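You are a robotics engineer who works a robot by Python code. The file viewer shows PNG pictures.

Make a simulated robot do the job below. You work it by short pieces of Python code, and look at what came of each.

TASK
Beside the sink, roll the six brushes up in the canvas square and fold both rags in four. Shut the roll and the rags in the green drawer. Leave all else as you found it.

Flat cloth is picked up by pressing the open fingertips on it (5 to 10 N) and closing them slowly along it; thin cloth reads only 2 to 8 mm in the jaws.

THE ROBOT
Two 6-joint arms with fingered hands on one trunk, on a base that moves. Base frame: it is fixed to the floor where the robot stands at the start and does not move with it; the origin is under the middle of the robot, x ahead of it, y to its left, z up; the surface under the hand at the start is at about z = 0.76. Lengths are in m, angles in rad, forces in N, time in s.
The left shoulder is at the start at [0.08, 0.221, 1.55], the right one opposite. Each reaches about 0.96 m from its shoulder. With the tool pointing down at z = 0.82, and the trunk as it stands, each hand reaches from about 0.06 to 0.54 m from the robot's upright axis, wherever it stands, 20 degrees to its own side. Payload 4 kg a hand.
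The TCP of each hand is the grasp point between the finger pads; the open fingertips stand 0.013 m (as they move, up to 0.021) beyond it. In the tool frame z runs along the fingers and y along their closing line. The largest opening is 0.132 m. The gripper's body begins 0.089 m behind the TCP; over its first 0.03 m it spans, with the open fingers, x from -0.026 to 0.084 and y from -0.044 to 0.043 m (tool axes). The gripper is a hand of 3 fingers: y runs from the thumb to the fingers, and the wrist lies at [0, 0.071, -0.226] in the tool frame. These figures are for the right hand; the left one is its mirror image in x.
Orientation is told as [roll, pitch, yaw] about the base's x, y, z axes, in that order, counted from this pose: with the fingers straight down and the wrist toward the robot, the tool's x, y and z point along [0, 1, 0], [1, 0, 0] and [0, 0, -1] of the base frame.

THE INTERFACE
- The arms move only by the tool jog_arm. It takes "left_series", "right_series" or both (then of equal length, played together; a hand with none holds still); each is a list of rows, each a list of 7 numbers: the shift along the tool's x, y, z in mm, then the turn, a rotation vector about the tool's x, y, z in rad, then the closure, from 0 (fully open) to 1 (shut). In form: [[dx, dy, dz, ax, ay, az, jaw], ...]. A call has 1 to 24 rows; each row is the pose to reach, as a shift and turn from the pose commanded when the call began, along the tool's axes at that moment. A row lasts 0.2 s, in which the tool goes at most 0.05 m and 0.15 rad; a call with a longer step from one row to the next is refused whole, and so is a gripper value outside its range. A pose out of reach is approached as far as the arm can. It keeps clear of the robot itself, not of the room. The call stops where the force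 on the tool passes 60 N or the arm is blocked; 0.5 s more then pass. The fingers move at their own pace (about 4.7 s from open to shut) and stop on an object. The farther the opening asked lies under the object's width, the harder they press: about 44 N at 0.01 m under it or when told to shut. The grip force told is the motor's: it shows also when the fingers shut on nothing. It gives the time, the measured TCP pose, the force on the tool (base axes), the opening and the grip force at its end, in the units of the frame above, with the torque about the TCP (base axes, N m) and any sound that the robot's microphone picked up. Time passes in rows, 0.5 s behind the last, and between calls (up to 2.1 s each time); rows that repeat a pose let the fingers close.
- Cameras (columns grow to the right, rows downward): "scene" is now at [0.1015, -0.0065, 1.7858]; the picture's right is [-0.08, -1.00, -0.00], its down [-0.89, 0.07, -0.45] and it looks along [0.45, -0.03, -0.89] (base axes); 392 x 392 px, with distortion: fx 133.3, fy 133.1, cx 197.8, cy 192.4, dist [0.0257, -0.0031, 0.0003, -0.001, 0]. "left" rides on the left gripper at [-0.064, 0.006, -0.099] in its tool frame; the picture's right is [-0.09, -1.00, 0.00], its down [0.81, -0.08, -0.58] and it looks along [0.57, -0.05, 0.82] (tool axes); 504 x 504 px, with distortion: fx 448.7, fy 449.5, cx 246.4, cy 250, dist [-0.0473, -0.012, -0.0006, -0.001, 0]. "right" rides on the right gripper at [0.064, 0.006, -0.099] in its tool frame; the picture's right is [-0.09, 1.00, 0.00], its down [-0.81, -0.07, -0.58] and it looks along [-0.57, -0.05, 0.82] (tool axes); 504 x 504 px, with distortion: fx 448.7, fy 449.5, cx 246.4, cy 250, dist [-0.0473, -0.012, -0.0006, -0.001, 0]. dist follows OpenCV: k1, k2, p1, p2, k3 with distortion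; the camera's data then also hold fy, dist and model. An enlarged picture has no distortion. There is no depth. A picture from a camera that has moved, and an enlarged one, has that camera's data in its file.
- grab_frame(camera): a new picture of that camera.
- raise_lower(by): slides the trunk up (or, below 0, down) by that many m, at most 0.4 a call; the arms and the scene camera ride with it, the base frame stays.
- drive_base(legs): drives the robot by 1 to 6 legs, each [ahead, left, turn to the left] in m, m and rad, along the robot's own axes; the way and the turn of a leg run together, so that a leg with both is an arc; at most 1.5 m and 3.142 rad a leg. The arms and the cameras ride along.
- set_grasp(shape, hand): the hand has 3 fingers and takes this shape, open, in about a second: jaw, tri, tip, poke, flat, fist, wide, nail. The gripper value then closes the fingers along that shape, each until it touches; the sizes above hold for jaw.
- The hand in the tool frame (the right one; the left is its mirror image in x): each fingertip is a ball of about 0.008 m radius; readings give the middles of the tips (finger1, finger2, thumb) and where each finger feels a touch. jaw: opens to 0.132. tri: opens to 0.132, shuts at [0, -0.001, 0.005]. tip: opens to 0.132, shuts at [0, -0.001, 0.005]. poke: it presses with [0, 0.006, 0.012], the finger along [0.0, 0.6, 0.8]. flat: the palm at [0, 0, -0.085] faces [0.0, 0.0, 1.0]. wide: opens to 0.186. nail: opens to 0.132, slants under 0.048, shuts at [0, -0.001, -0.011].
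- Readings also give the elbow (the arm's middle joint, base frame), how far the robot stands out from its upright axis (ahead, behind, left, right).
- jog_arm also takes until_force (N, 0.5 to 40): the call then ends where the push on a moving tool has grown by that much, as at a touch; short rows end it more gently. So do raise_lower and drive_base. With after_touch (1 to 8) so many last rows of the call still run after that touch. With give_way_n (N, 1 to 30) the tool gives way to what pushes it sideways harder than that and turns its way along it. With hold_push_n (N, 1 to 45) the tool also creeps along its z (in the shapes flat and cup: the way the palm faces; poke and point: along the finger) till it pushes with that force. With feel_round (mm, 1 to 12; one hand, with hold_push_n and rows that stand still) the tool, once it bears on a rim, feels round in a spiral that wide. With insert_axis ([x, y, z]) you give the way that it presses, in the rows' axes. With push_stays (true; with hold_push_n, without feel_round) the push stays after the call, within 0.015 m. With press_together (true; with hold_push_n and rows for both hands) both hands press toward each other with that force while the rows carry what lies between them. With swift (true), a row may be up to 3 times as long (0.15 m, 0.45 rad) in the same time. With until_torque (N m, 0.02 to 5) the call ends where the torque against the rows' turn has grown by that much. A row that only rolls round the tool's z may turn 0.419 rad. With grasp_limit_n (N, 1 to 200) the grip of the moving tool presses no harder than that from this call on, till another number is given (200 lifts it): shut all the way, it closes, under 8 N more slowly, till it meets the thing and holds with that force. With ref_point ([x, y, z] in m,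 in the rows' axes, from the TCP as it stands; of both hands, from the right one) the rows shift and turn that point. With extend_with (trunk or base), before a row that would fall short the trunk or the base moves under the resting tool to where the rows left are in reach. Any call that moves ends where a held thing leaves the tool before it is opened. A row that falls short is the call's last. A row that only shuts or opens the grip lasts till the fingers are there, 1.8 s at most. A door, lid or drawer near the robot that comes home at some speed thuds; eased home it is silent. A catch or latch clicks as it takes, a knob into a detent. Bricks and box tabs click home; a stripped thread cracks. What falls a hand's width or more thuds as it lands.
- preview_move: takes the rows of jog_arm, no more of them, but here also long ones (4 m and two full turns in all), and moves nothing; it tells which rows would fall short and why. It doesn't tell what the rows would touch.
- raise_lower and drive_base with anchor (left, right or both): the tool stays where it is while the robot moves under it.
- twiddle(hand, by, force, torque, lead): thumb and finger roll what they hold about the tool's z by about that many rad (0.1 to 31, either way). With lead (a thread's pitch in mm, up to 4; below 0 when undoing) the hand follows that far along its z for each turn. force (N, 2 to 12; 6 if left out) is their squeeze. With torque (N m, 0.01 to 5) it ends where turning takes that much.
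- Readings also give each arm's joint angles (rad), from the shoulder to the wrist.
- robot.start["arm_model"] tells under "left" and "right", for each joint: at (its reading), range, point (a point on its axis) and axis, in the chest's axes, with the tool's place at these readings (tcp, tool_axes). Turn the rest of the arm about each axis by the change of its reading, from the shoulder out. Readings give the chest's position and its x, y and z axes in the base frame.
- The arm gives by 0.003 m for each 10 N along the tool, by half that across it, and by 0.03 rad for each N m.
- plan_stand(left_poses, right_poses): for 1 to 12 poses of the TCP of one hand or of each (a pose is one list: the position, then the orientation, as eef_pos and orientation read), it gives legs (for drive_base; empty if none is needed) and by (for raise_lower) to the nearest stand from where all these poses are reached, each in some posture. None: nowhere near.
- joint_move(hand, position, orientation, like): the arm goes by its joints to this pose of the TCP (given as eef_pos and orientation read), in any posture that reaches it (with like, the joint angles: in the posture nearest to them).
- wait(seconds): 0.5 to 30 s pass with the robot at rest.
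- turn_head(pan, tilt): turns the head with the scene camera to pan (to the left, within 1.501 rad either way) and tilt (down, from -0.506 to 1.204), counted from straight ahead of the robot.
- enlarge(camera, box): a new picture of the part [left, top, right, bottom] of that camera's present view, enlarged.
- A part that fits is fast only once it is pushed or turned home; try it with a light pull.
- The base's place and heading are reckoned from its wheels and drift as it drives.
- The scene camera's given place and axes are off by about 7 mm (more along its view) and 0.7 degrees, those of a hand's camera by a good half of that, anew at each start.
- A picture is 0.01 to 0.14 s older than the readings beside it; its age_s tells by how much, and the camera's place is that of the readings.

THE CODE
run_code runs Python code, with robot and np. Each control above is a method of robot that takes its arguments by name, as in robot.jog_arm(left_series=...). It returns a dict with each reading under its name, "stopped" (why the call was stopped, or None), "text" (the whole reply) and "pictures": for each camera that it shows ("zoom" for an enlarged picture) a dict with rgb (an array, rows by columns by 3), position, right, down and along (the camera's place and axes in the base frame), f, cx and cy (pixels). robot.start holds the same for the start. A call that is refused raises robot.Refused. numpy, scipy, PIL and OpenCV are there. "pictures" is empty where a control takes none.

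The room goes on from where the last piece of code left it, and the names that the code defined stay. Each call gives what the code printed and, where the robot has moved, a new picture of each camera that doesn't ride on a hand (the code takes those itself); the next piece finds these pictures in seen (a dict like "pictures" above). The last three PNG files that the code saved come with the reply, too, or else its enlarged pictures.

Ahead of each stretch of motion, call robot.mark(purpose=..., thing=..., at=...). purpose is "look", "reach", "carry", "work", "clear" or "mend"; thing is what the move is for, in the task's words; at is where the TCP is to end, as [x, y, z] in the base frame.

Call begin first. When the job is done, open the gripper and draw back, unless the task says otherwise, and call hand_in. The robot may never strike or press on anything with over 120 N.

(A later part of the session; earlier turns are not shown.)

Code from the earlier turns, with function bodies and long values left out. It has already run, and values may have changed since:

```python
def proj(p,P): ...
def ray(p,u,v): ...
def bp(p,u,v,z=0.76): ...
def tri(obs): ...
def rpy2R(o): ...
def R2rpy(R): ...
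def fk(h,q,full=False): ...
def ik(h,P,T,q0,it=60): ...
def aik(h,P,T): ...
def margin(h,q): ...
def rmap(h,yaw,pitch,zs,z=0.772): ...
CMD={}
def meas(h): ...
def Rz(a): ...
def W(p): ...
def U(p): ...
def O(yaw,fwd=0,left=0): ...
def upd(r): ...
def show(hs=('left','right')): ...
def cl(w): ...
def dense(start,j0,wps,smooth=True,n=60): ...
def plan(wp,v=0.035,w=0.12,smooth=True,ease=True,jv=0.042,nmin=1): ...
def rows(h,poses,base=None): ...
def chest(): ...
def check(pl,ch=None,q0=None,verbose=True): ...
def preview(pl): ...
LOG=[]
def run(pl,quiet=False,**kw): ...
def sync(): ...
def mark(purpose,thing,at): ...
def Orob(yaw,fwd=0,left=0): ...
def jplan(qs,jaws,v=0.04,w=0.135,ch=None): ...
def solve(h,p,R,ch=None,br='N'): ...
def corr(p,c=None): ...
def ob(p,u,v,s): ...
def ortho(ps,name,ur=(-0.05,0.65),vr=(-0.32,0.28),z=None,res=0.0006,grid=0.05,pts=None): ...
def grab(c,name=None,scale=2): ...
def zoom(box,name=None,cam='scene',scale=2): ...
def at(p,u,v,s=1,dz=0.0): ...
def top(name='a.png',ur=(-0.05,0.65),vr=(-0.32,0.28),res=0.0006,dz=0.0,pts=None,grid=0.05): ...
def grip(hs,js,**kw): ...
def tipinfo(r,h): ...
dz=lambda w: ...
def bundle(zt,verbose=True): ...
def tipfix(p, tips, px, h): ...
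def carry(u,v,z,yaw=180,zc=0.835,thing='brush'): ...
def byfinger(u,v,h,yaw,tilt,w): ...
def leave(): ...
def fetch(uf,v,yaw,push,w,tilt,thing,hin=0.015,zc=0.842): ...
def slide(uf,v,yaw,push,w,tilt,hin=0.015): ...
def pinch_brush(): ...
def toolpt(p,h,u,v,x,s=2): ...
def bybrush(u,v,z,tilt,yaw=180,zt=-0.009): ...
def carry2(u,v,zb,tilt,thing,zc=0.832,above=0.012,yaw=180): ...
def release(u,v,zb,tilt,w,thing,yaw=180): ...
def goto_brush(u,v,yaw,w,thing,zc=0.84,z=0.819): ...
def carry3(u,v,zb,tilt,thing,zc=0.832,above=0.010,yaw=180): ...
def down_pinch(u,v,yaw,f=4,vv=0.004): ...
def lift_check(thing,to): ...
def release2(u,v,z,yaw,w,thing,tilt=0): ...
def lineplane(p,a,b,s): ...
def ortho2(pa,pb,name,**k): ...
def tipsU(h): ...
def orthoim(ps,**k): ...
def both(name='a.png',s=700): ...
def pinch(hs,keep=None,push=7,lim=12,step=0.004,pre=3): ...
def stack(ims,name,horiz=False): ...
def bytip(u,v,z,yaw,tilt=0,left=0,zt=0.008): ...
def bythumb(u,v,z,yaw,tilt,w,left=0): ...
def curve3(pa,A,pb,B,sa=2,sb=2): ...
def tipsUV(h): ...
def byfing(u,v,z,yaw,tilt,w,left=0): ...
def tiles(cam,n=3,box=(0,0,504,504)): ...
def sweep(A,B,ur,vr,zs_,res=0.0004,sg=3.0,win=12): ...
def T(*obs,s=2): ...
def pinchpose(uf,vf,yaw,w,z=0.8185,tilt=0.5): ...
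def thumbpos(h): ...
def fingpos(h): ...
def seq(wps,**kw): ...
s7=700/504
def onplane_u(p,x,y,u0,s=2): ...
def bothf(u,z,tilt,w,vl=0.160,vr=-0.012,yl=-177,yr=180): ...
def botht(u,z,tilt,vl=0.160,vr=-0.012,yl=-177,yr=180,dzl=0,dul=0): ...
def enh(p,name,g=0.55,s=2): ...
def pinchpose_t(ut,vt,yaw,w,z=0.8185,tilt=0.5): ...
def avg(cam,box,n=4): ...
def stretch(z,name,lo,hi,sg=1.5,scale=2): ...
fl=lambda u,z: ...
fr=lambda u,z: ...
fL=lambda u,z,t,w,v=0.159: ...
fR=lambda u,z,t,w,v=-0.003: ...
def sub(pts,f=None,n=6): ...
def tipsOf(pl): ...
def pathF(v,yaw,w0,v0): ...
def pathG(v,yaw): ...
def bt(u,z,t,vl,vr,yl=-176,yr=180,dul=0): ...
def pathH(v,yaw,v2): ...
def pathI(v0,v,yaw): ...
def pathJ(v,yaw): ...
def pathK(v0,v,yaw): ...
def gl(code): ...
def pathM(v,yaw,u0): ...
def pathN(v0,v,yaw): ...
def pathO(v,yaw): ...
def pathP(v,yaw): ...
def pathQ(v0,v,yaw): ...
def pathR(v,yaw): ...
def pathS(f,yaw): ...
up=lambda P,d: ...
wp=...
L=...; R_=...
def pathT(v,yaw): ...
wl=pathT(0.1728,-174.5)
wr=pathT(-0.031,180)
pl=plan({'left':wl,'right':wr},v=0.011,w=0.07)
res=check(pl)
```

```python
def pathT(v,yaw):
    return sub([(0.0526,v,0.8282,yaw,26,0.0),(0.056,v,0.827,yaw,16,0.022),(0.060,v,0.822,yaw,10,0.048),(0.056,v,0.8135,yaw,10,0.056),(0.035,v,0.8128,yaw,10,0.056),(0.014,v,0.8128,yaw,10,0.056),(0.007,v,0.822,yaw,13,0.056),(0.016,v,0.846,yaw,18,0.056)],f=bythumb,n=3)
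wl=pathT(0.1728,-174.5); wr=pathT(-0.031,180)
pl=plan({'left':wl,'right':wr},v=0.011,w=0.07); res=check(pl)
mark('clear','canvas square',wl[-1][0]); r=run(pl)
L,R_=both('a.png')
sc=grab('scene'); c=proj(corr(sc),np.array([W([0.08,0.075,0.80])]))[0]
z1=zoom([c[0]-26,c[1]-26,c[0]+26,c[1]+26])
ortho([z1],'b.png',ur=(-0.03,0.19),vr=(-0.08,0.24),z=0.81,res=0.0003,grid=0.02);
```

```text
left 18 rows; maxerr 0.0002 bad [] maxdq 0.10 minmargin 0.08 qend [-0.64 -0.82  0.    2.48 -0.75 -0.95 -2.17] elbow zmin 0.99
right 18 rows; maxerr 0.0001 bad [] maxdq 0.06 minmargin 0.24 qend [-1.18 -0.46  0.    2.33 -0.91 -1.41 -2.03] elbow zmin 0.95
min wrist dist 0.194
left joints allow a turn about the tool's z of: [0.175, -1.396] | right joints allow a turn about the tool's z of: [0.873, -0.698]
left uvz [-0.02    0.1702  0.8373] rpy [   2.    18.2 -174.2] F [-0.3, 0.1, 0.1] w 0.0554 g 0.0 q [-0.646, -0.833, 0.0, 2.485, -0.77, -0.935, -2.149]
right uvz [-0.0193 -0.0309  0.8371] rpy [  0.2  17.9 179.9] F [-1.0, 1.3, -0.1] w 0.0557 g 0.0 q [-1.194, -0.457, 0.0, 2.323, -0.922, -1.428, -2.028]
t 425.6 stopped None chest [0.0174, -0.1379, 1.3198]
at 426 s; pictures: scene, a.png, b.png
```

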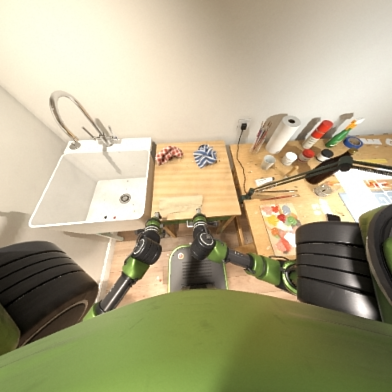

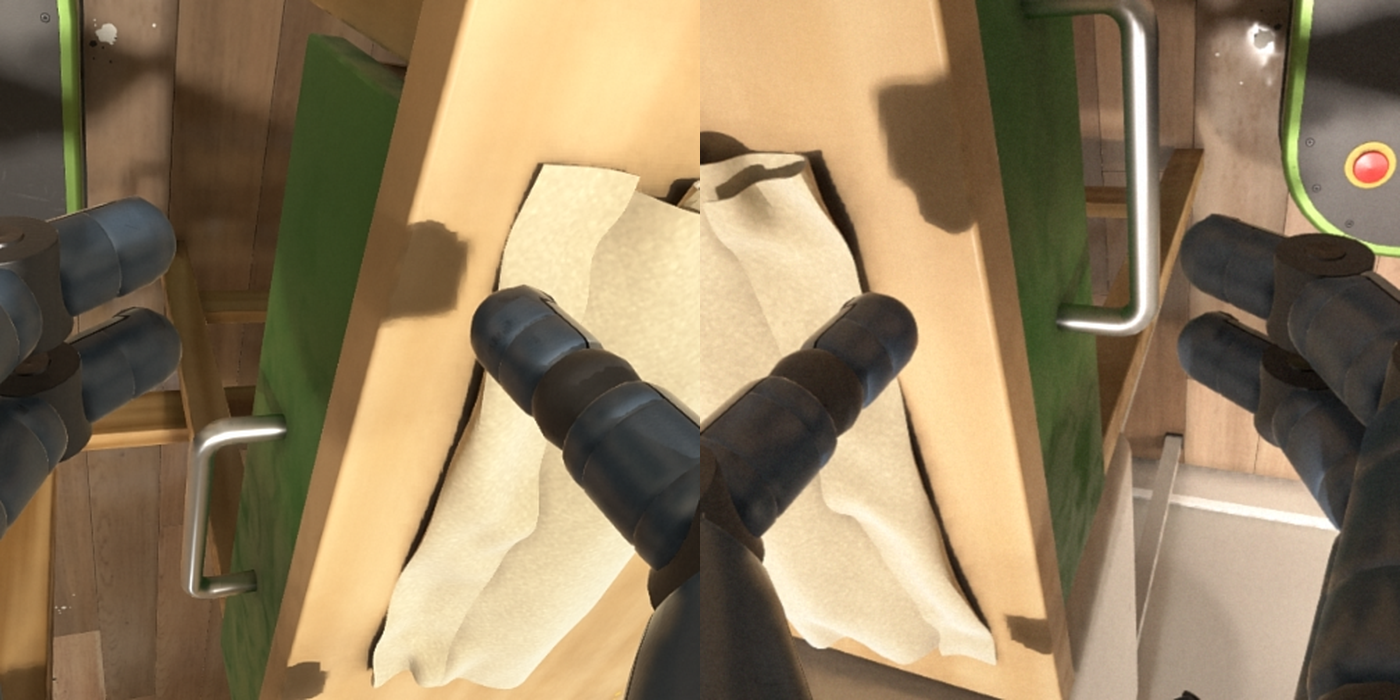

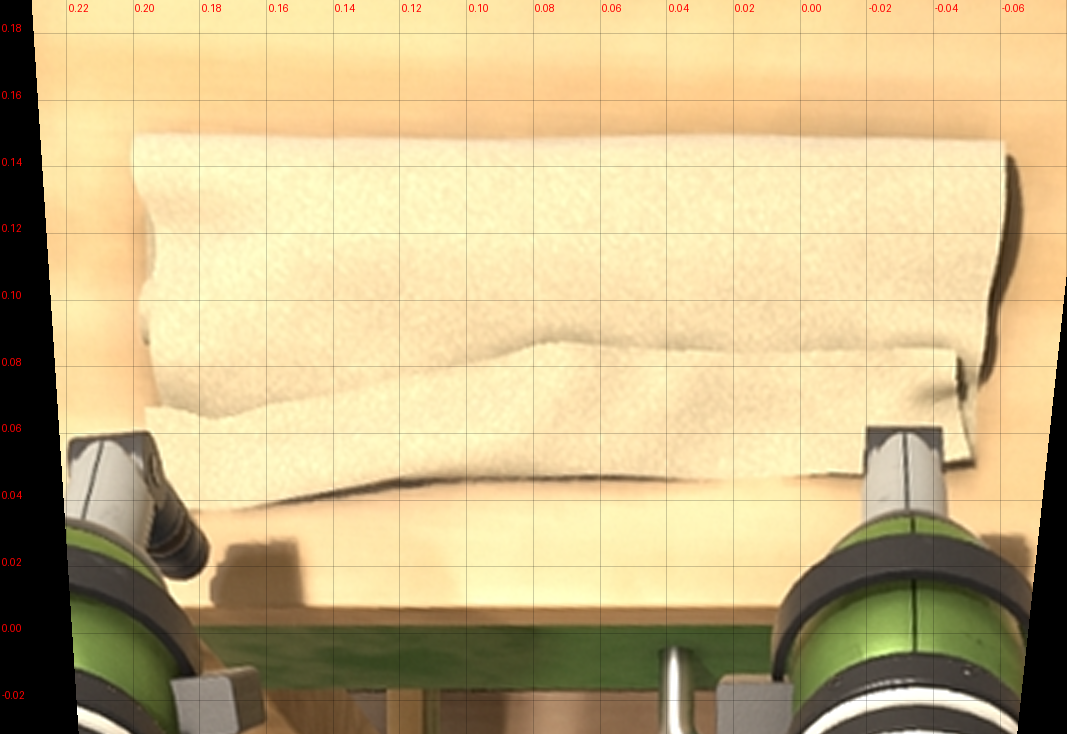

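```python
for n,P_,p in [('corner',L,(640,177)),('e1',L,(615,222)),('e2',L,(593,260)),('e3',L,(588,320)),('apexc',L,(540,164)),('apex1',L,(503,260))]:
    print(n,[np.round(at(P_,*p,s7,dz),4) for dz in (0.003,0.008)])
def thumbZ(u,v,yaw,w,zt):   # vertical tool, thumb at (u,v), TCP height zt
    return pinchpose_t(u,v,yaw,w,z=zt)
wl=[bythumb(0.045,0.175,0.848,-174,10,0.028),thumbZ(0.074,0.178,-174,0.004,0.836),thumbZ(0.0765,0.178,-174,0.003,0.8185)]
wr=[(W([0.01,-0.06,0.875]),O(180,16),cl(0.05)),(W([0.09,-0.11,0.905]),O(180,10),cl(0.045)),(W([0.17,-0.14,0.92]),O(180,6),cl(0.04))]
pl=plan({'left':wl,'right':wr},v=0.022,w=0.08); res=check(pl); tipsOf({'left':pl['left']})
```

```text
corner [array([0.0753, 0.1926, 0.803 ]), array([0.0698, 0.1942, 0.808 ])]
e1 [array([0.0738, 0.1793, 0.803 ]), array([0.0684, 0.1815, 0.808 ])]
e2 [array([0.0723, 0.1673, 0.803 ]), array([0.0669, 0.1699, 0.808 ])]
e3 [array([0.0815, 0.1465, 0.803 ]), array([0.0758, 0.1499, 0.808 ])]
apexc [array([0.0416, 0.1931, 0.803 ]), array([0.0375, 0.1946, 0.808 ])]
apex1 [array([0.0414, 0.1664, 0.803 ]), array([0.0373, 0.169 , 0.808 ])]
left 15 rows; maxerr 0.0001 bad [] maxdq 0.11 minmargin 0.07 qend [-0.22 -0.37  0.    2.3  -0.22 -1.27 -2.82] elbow zmin 0.96
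right 15 rows; maxerr 0.0002 bad [] maxdq 0.11 minmargin 0.05 qend [-0.26 -0.    0.    2.27 -0.18 -1.49 -2.95] elbow zmin 0.94
min wrist dist 0.195
left [([-0.0476, 0.8255], [0.019, 0.847]), ([-0.0375, 0.8302], [0.024, 0.849]), ([-0.0272, 0.8339], [0.03, 0.849]), ([-0.0166, 0.8366], [0.035, 0.849]), ([-0.0059, 0.8385], [0.041, 0.849]), ([0.0054, 0.8396], [0.047, 0.847]), ([0.019, 0.8391], [0.056, 0.845]), ([0.0319, 0.8374], [0.064, 0.841]), ([0.0428, 0.835], [0.07, 0.838]), ([0.0509, 0.8323], [0.074, 0.834]), ([0.0541, 0.829], [0.075, 0.83]), ([0.0553, 0.8251], [0.076, 0.826]), ([0.0562, 0.8207], [0.076, 0.822]), ([0.0567, 0.8159], [0.077, 0.817]), ([0.0568, 0.8134], [0.076, 0.815])]
at 426 s; pictures: none, as the robot has not moved
```

```python
sc=grab('scene')
cb=proj(corr(sc),np.array([W([0.455,-0.115,0.81])]))[0]; cr=proj(corr(sc),np.array([W([0.47,0.14,0.81])]))[0]; print(cb,cr)
zb0=zoom([cb[0]-18,cb[1]-18,cb[0]+18,cb[1]+18],'a.png',scale=3); zr0=zoom([cr[0]-18,cr[1]-18,cr[0]+18,cr[1]+18],'b.png',scale=3)
ortho([zb0,zr0],'c.png',ur=(0.30,0.63),vr=(-0.27,0.27),z=0.805,res=0.0004,grid=0.05);
```

```text
[205.37946143 155.97467652] [169.61853729 156.39357042]
at 426 s; pictures: a.png, b.png, c.png
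```

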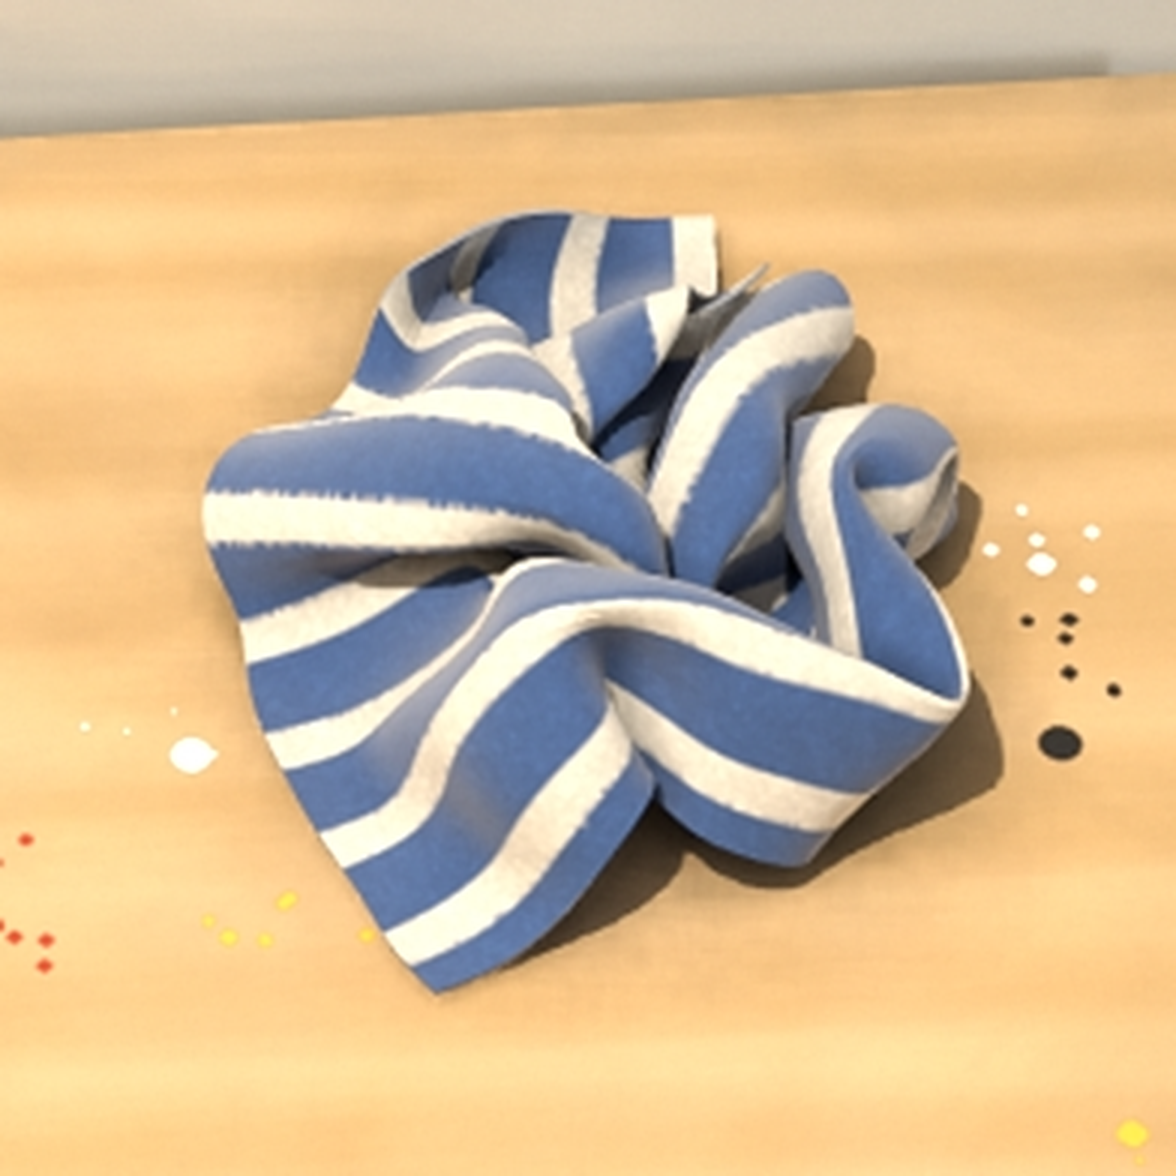

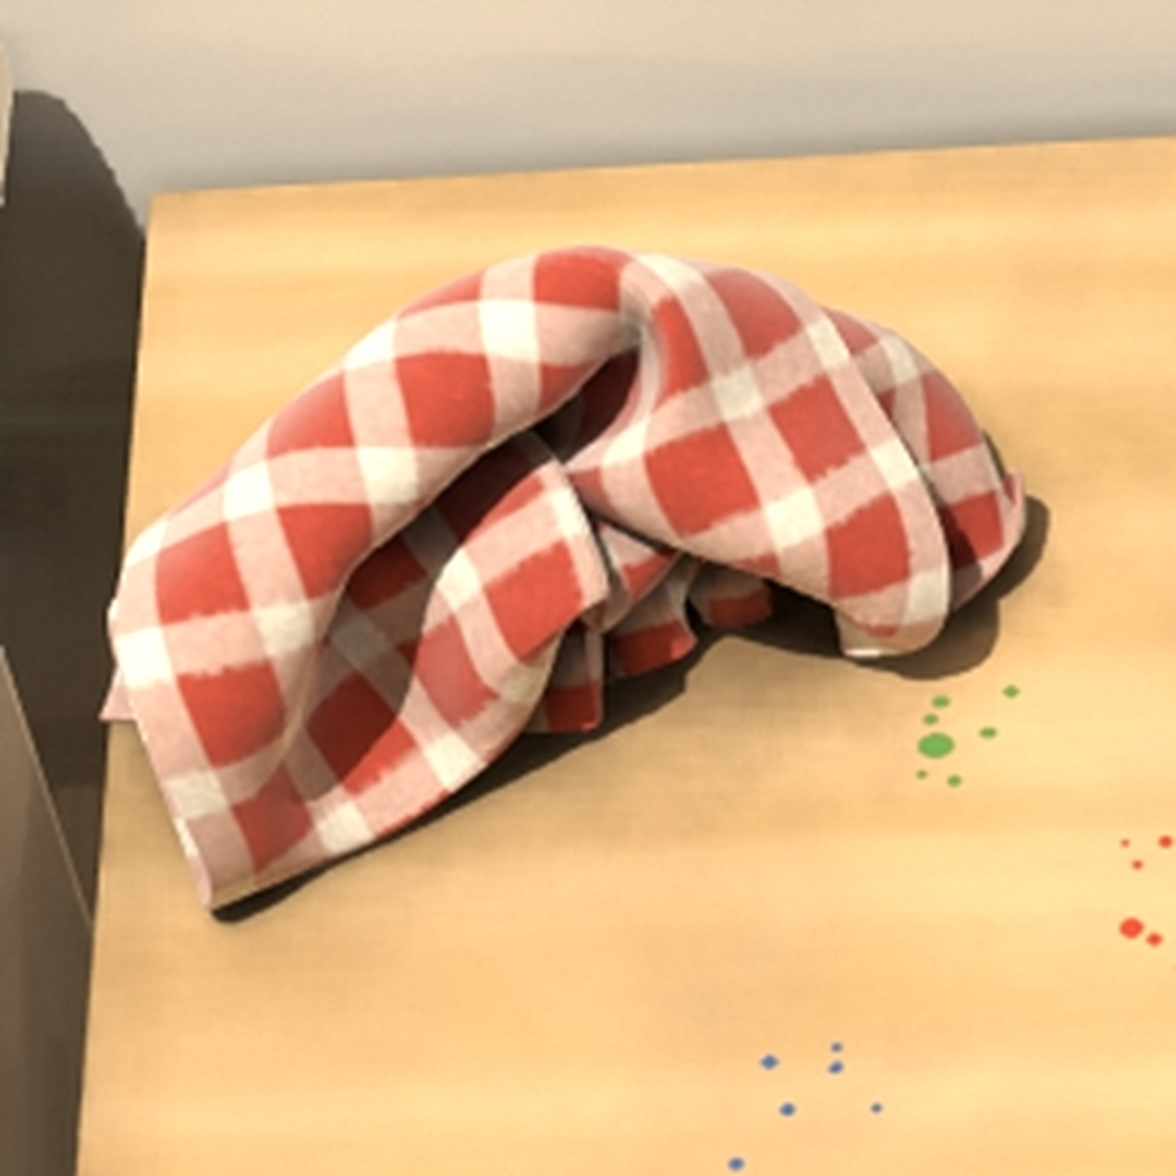

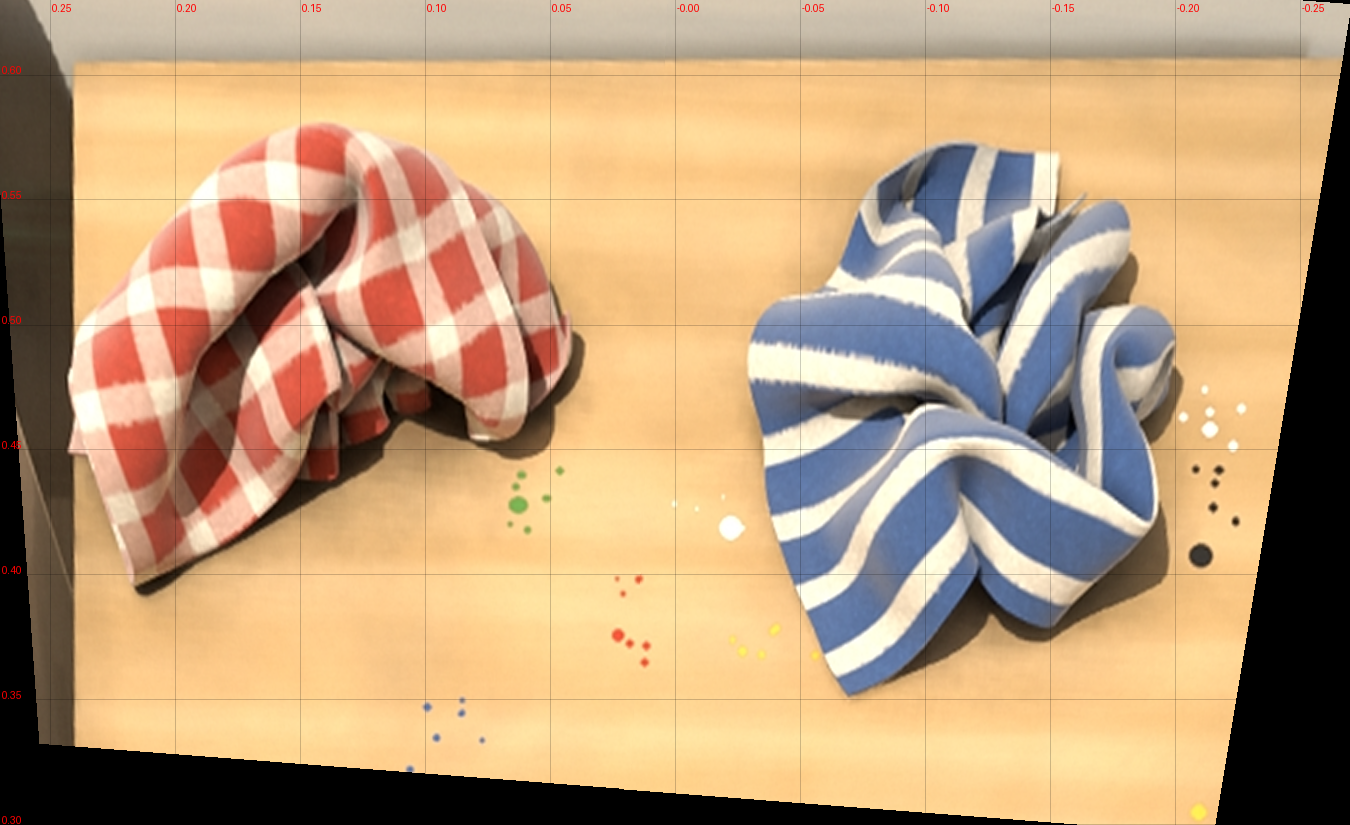

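```python
wl=[bythumb(0.047,0.175,0.848,-174,10,0.028),thumbZ(0.077,0.178,-174,0.004,0.836),thumbZ(0.080,0.178,-174,0.003,0.8185)]
wr=[(W([0.015,-0.06,0.872]),O(178,16),cl(0.05)),(W([0.11,-0.12,0.905]),O(172,12),cl(0.045)),(W([0.21,-0.15,0.925]),O(168,10),cl(0.04))]
pl=plan({'left':wl,'right':wr},v=0.022,w=0.08); res=check(pl)
mark('reach','canvas square',wl[-1][0]); r=run(pl)
L,R_=both('a.png')
```

```text
left 17 rows; maxerr 0.0000 bad [] maxdq 0.12 minmargin 0.07 qend [-0.21 -0.36  0.    2.3  -0.22 -1.27 -2.83] elbow zmin 0.95
right 17 rows; maxerr 0.0002 bad [] maxdq 0.10 minmargin 0.12 qend [-0.25  0.06  0.    2.19 -0.32 -1.44 -2.77] elbow zmin 0.94
min wrist dist 0.195
left joints allow a turn about the tool's z of: [0.0, -1.222] | right joints allow a turn about the tool's z of: [1.047, -0.175]
left uvz [0.0701 0.1771 0.8173] rpy [-1.000e-01  4.000e-01 -1.741e+02] F [-0.9, 0.2, 0.2] w 0.0035 g 0.1 q [-0.213, -0.368, 0.0, 2.304, -0.218, -1.262, -2.827]
right uvz [ 0.2105 -0.1498  0.9229] rpy [ -2.2   9.5 167.9] F [-0.8, 1.3, -0.6] w 0.0406 g 0.0 q [-0.255, 0.052, 0.0, 2.203, -0.321, -1.442, -2.766]
t 430.2 stopped None chest [0.019, -0.1379, 1.3198]
at 430 s; pictures: scene, a.png
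```

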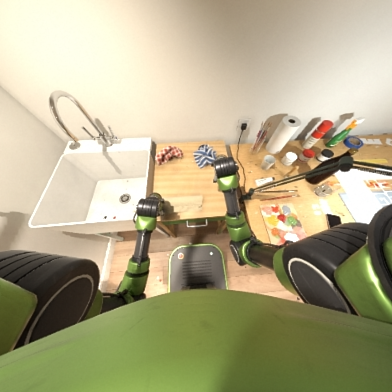

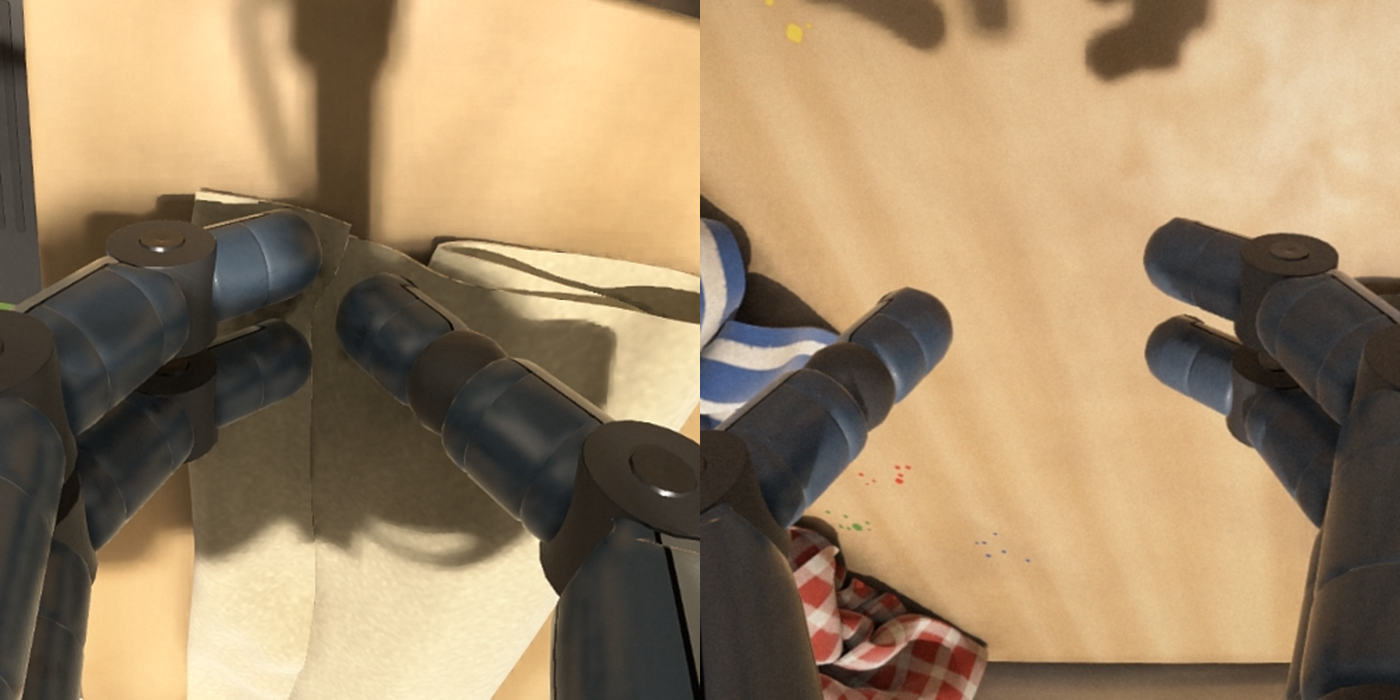

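```python
def wipePose(w,zt=0.8088,zf=0.8106,u=0.080,v=0.178):
    t=-np.degrees(np.arcsin((zf-zt+0.001)/(w+0.017))); return bythumb(u,v,zt,-174,t,w)
rows_=[wipePose(0.003,0.8115,0.8125),wipePose(0.003),wipePose(0.003)]
mark('work','canvas square',rows_[-1][0]); r=run({'left':rows_}); print([np.round(t,4) for t in tipsU('left')])
rows_=[wipePose(w) for w in np.arange(0.007,0.060,0.004)]; rows_+=[rows_[-1]]
check({'left':rows_}); r=run({'left':rows_}); print([np.round(t,4) for t in tipsU('left')])
L,R_=both('a.png')
```

```text
left joints allow a turn about the tool's z of: [0.0, -1.047]
left uvz [0.0724 0.1769 0.8162] rpy [  -0.5   -7.7 -174.1] F [1.1, 1.0, 8.2] w 0.0029 g 0.0 q [-0.18, -0.265, 0.0, 2.246, -0.161, -1.438, -2.882]
t 431.4 stopped None chest [0.0189, -0.1382, 1.3199]
[array([0.0602, 0.1884, 0.8124]), array([0.0636, 0.164 , 0.8125]), array([0.0802, 0.1781, 0.811 ])]
left 15 rows; maxerr 0.0001 bad [] maxdq 0.03 minmargin 0.13 qend [-0.24 -0.41  0.    2.33 -0.23 -1.3  -2.8 ] elbow zmin 0.95
left joints allow a turn about the tool's z of: [0.175, -1.222]
left uvz [0.0446 0.1743 0.816 ] rpy [ 1.000e-01 -1.200e+00 -1.742e+02] F [1.5, 1.1, 7.5] w 0.0624 g 0.1 q [-0.237, -0.422, 0.0, 2.342, -0.22, -1.278, -2.805]
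t 435.0 stopped None chest [0.0186, -0.1382, 1.3198]
[array([0.0058, 0.1817, 0.8107]), array([0.0092, 0.1582, 0.8123]), array([0.0862, 0.1782, 0.8108])]
at 435 s; pictures: scene, a.png
```

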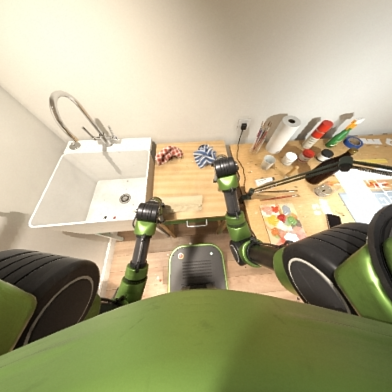

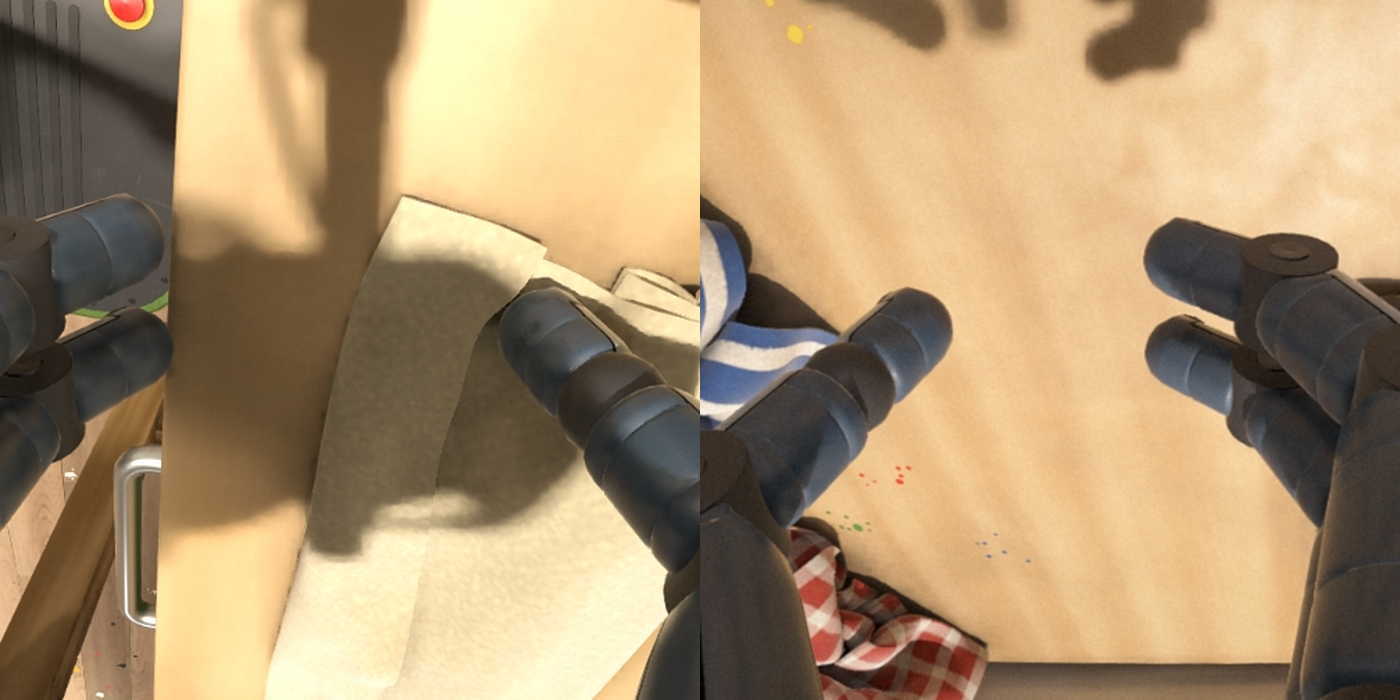

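```python
zl=zoom([250,130,450,330],'a.png',cam='left'); zl2=zoom([170,280,394,504],'b.png',cam='left')
sc=grab('scene'); c=proj(corr(sc),np.array([W([0.08,0.06,0.80])]))[0]
z1=zoom([c[0]-22,c[1]-22,c[0]+22,c[1]+22],'c.png',scale=3)
```

```text
at 435 s; pictures: a.png, b.png, c.png
```

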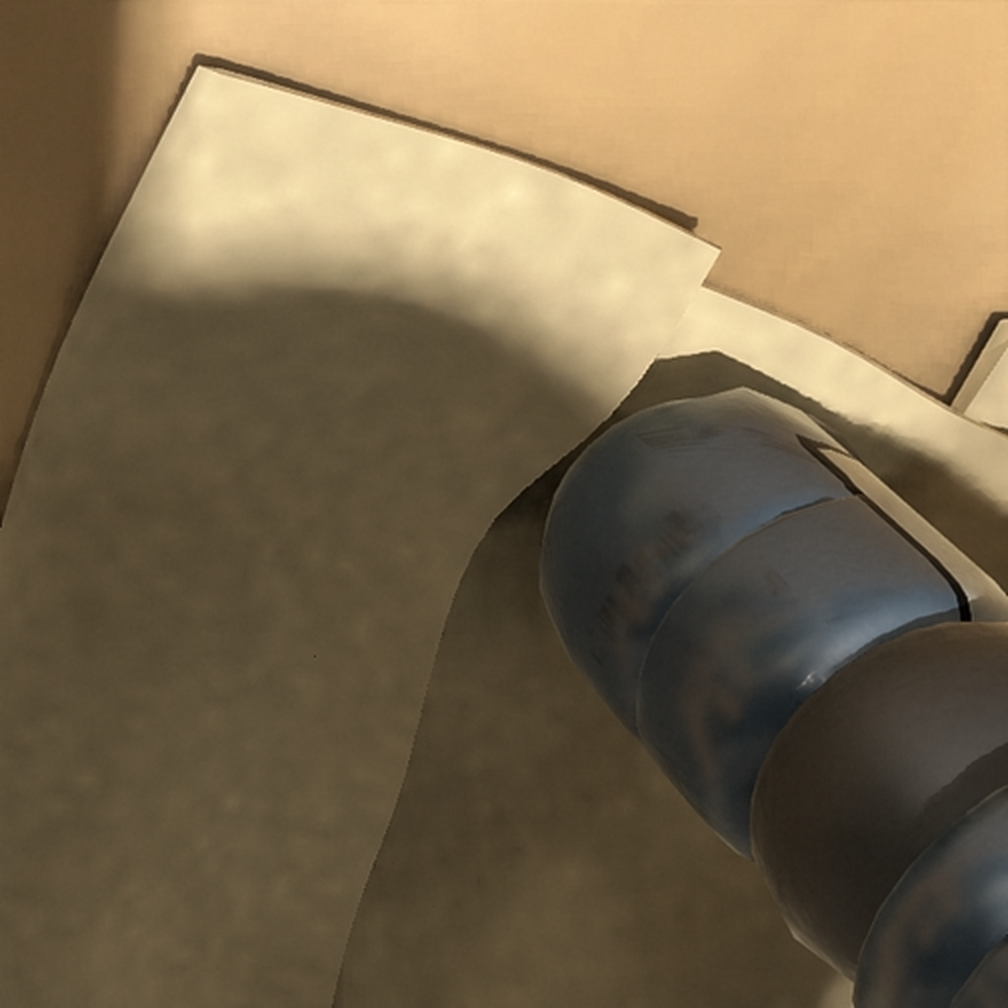

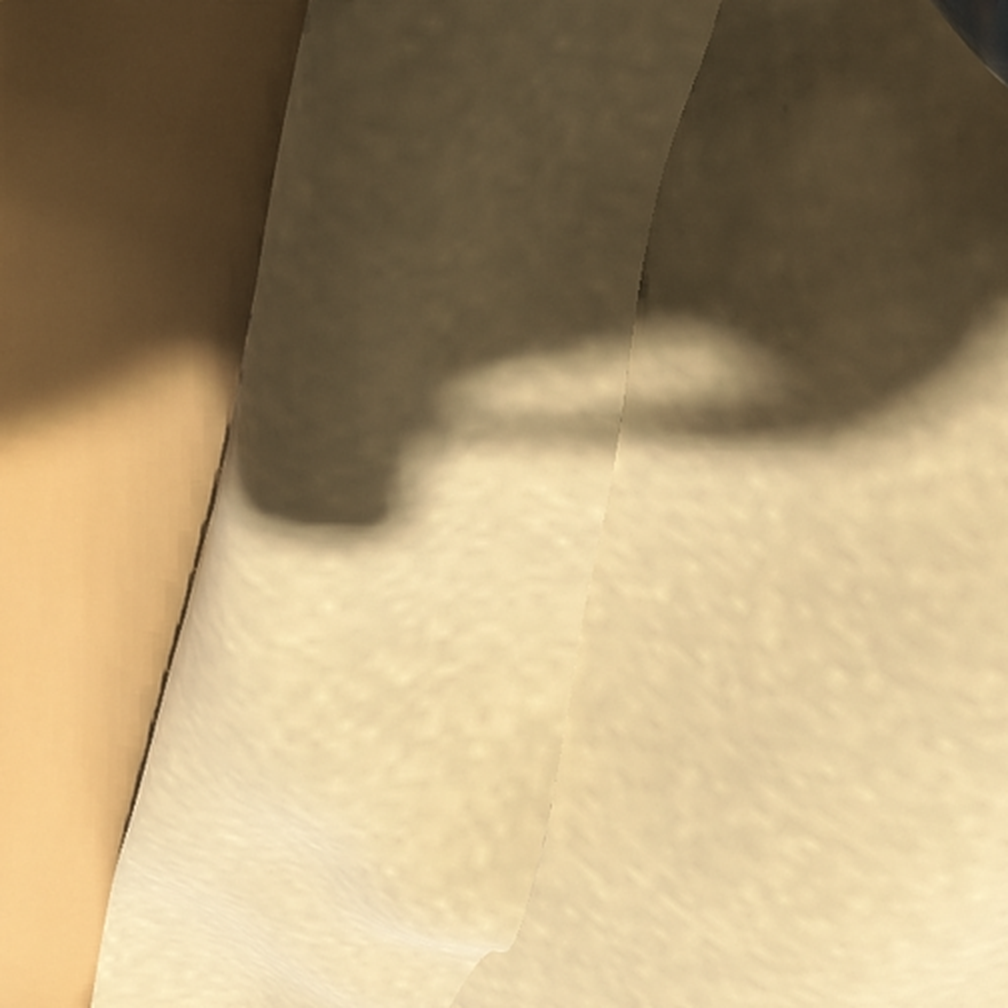

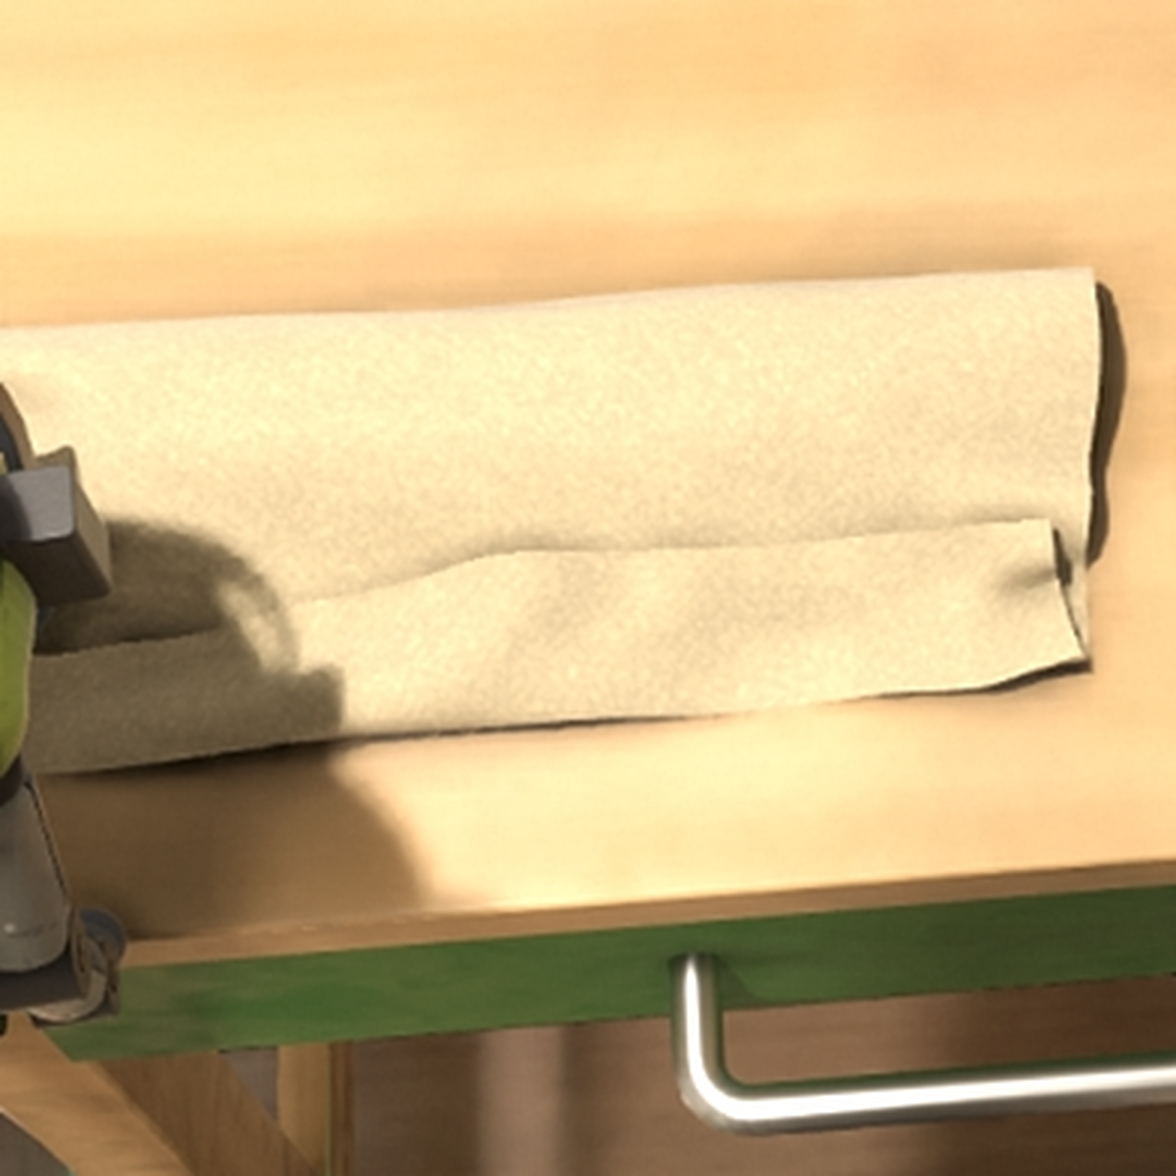

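```python
print(LOG[-2][:900]); print('....'); print(LOG[-1][:900]); print(U(CMD['left'][0]),thumbpos('left'),fingpos('left'))
```

```text
time: 431.4
left_eef_pos: [0.377, 0.0855, 0.8162]
left_orientation: [-0.009, -0.134, -2.915]
left_ft_force: [1.1, 1.0, 8.2]
left_wrist_torque: [-0.03, -0.12, -0.01]
left_width: 0.0029
left_gripper_force: 0.0
left_shape: jaw
left_fingertips: [[-0.0126, 0.0104, 0.0053], [0.012, 0.0095, 0.0049], [-0.0004, -0.0085, 0.0041]]
left_joint angles: [-0.18, -0.265, 0.0, 2.246, -0.161, -1.438, -2.882]
left_elbow: [0.009, 0.094, 0.948]
right_eef_pos: [0.554, -0.2219, 0.923]
right_orientation: [-0.038, 0.166, 3.054]
right_ft_force: [-0.4, 1.4, -0.1]
right_wrist_torque: [-0.23, -0.05, -0.08]
right_width: 0.0406
right_gripper_force: 0.1
right_shape: jaw
right_fingertips: [[0.0121, 0.0282, 0.0057], [-0.0113, 0.0296, 0.0053], [-0.0006, -0.0287, 0.0057]]
right_joint angles: [-0.255, 0.052, 0.0, 2.203, -0.321, -1.442, -2.766]
right_elbow: [0.176, -0.327, 0.947]
left joints allow a turn about the tool's z of
....
time: 435.0
left_eef_pos: [0.3497, 0.0795, 0.816]
left_orientation: [0.002, -0.021, -2.916]
left_ft_force: [1.5, 1.1, 7.5]
left_wrist_torque: [-0.05, -0.34, -0.01]
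left_width: 0.0624
left_gripper_force: 0.1
left_shape: jaw
left_fingertips: [[-0.0113, 0.0377, 0.0061], [0.0124, 0.0368, 0.0045], [0.0004, -0.0419, 0.0043]]
left_joint angles: [-0.237, -0.422, 0.0, 2.342, -0.22, -1.278, -2.805]
left_elbow: [-0.048, 0.104, 0.962]
right_eef_pos: [0.5546, -0.2221, 0.9227]
right_orientation: [-0.038, 0.166, 3.054]
right_ft_force: [-0.3, 1.3, 0.2]
right_wrist_torque: [-0.21, -0.03, -0.06]
right_width: 0.0406
right_gripper_force: 0.0
right_shape: jaw
right_fingertips: [[0.0121, 0.0282, 0.0057], [-0.0113, 0.0296, 0.0053], [-0.0006, -0.0287, 0.0057]]
right_joint angles: [-0.255, 0.052, 0.0, 2.201, -0.319, -1.44, -2.766]
right_elbow: [0.177, -0.327, 0.947]
left joints allow a turn about the tool's z of
[0.04208304 0.17399656 0.81420061] [0.08   0.178  0.8088] [0.00462958 0.17007674 0.81057801]
at 435 s; pictures: none, as the robot has not moved
```

```python
Sl=[(40,655),(140,643),(220,630),(300,603),(400,586),(470,563),(520,552),(600,549),(700,548),(850,538),(950,525),(1050,519)]
curve3(zl2,[(700,60),(660,200),(635,330),(610,500),(580,650),(555,790),(530,900),(510,950),(455,1000)],z1,Sl,sa=2,sb=3)
Sa=[(40,772),(200,758),(340,738),(600,720),(760,708),(900,694),(1000,685),(1085,657)]
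curve3(zl2,[(290,100),(245,350),(200,560),(150,740),(105,930)],z1,Sa,sa=2,sb=3)
```

```text
(700, 60) [([0.0841, 0.1388, 0.7891], [230.0, 627.0], np.float64(0.3))]
(660, 200) [([0.0811, 0.1329, 0.8001], [247.0, 621.0], np.float64(0.2))]
(635, 330) [([0.0808, 0.1246, 0.8063], [281.0, 610.0], np.float64(0.4))]
(610, 500) [([0.0877, 0.0959, 0.7997], [415.0, 581.0], np.float64(0.3)), ([0.1091, 0.038, 0.7527], [686.0, 548.0], np.float64(0.1))]
(580, 650) [([0.0872, 0.085, 0.8079], [460.0, 566.0], np.float64(0.3)), ([0.0963, 0.0584, 0.7893], [587.0, 549.0], np.float64(0.1))]
(555, 790) [([0.0878, 0.0713, 0.8131], [519.0, 552.0], np.float64(2.4)), ([0.088, 0.071, 0.8129], [521.0, 552.0], np.float64(2.4))]
(530, 900) []
(510, 950) []
(455, 1000) [([0.0755, 0.0814, 0.8378], [460.0, 566.0], np.float64(0.2)), ([0.0823, 0.055, 0.8248], [589.0, 549.0], np.float64(0.2)), ([0.0824, 0.0545, 0.8245], [591.0, 549.0], np.float64(0.2))]
(290, 100) [([0.0505, 0.1374, 0.8006], [225.0, 754.0], np.float64(0.3))]
(245, 350) [([0.0517, 0.1112, 0.8024], [345.0, 738.0], np.float64(0.3))]
(200, 560) [([0.0535, 0.0742, 0.7962], [518.0, 726.0], np.float64(0.2))]
(150, 740) [([0.0531, 0.0444, 0.7971], [653.0, 716.0], np.float64(0.2)), ([0.0531, 0.0438, 0.7967], [656.0, 716.0], np.float64(0.2))]
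(105, 930) [([0.0537, 0.0037, 0.7963], [839.0, 700.0], np.float64(0.2)), ([0.0538, 0.0031, 0.796], [841.0, 700.0], np.float64(0.2))]
at 435 s; pictures: none, as the robot has not moved
```

```python
import inspect
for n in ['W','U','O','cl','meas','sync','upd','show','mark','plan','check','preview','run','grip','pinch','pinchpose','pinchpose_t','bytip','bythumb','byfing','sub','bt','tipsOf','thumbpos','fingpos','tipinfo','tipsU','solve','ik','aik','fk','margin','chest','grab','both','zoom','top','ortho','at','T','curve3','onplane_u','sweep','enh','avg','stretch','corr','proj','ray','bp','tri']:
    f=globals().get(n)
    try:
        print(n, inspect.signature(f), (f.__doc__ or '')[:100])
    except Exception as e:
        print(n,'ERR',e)
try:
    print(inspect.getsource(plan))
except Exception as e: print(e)
show()
```

```text
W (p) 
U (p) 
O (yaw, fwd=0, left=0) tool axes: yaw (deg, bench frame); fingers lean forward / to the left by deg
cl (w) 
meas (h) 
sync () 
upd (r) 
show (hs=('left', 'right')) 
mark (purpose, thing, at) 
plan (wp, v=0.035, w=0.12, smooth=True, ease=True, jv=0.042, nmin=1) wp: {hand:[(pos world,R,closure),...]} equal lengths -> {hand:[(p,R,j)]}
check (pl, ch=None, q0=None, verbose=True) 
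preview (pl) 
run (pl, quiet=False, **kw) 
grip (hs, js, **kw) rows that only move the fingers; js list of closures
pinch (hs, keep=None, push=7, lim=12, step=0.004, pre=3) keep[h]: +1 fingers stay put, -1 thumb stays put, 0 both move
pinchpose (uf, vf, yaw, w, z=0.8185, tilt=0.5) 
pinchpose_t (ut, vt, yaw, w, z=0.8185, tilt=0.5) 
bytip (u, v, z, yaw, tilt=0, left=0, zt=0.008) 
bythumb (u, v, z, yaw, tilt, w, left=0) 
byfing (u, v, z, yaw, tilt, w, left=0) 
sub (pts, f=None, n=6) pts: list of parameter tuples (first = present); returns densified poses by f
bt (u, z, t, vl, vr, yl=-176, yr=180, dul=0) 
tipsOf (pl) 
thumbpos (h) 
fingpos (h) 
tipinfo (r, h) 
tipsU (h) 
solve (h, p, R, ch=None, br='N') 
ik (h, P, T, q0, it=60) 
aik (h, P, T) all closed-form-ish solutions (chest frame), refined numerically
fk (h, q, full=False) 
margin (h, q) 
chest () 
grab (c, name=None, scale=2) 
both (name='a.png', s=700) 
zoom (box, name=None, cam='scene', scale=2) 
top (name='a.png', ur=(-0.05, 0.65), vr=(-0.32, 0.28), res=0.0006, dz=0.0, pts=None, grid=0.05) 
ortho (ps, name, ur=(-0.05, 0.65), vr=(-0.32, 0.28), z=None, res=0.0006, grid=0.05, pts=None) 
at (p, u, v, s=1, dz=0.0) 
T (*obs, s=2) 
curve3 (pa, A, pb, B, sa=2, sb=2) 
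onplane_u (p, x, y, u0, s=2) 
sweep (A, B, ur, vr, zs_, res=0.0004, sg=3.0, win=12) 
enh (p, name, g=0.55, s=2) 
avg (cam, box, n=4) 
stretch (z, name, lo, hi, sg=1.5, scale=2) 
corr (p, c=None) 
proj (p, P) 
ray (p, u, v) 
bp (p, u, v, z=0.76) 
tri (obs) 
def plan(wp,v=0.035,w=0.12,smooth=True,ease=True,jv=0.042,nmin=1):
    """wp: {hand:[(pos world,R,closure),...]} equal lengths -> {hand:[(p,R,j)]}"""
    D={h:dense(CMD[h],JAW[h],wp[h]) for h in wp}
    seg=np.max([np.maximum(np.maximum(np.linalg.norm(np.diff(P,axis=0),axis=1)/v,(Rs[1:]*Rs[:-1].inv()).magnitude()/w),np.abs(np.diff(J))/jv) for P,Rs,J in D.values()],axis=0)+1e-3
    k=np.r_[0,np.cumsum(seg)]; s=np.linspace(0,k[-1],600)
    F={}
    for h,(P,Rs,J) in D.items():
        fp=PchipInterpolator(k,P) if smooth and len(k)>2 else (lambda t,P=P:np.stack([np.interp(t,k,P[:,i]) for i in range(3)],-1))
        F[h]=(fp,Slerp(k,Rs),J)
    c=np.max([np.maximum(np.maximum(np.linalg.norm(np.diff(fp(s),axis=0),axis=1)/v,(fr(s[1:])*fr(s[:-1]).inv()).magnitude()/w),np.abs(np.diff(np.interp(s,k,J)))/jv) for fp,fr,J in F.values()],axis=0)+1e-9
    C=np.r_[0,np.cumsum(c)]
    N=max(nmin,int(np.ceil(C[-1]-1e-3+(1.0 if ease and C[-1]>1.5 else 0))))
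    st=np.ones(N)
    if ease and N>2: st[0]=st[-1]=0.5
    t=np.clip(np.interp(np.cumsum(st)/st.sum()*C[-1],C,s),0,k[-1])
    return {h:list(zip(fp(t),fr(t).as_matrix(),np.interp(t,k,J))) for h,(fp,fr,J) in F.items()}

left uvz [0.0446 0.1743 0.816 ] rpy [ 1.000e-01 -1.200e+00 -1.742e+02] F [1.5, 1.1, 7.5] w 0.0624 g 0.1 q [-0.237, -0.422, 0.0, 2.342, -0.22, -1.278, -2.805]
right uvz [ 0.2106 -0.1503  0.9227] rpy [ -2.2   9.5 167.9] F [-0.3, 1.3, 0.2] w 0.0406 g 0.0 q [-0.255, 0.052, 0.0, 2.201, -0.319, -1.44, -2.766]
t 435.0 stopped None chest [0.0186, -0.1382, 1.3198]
at 435 s; pictures: none, as the robot has not moved
```

```python
both('a.png')
top('b.png')
```

```text
at 435 s; pictures: a.png, b.png
```

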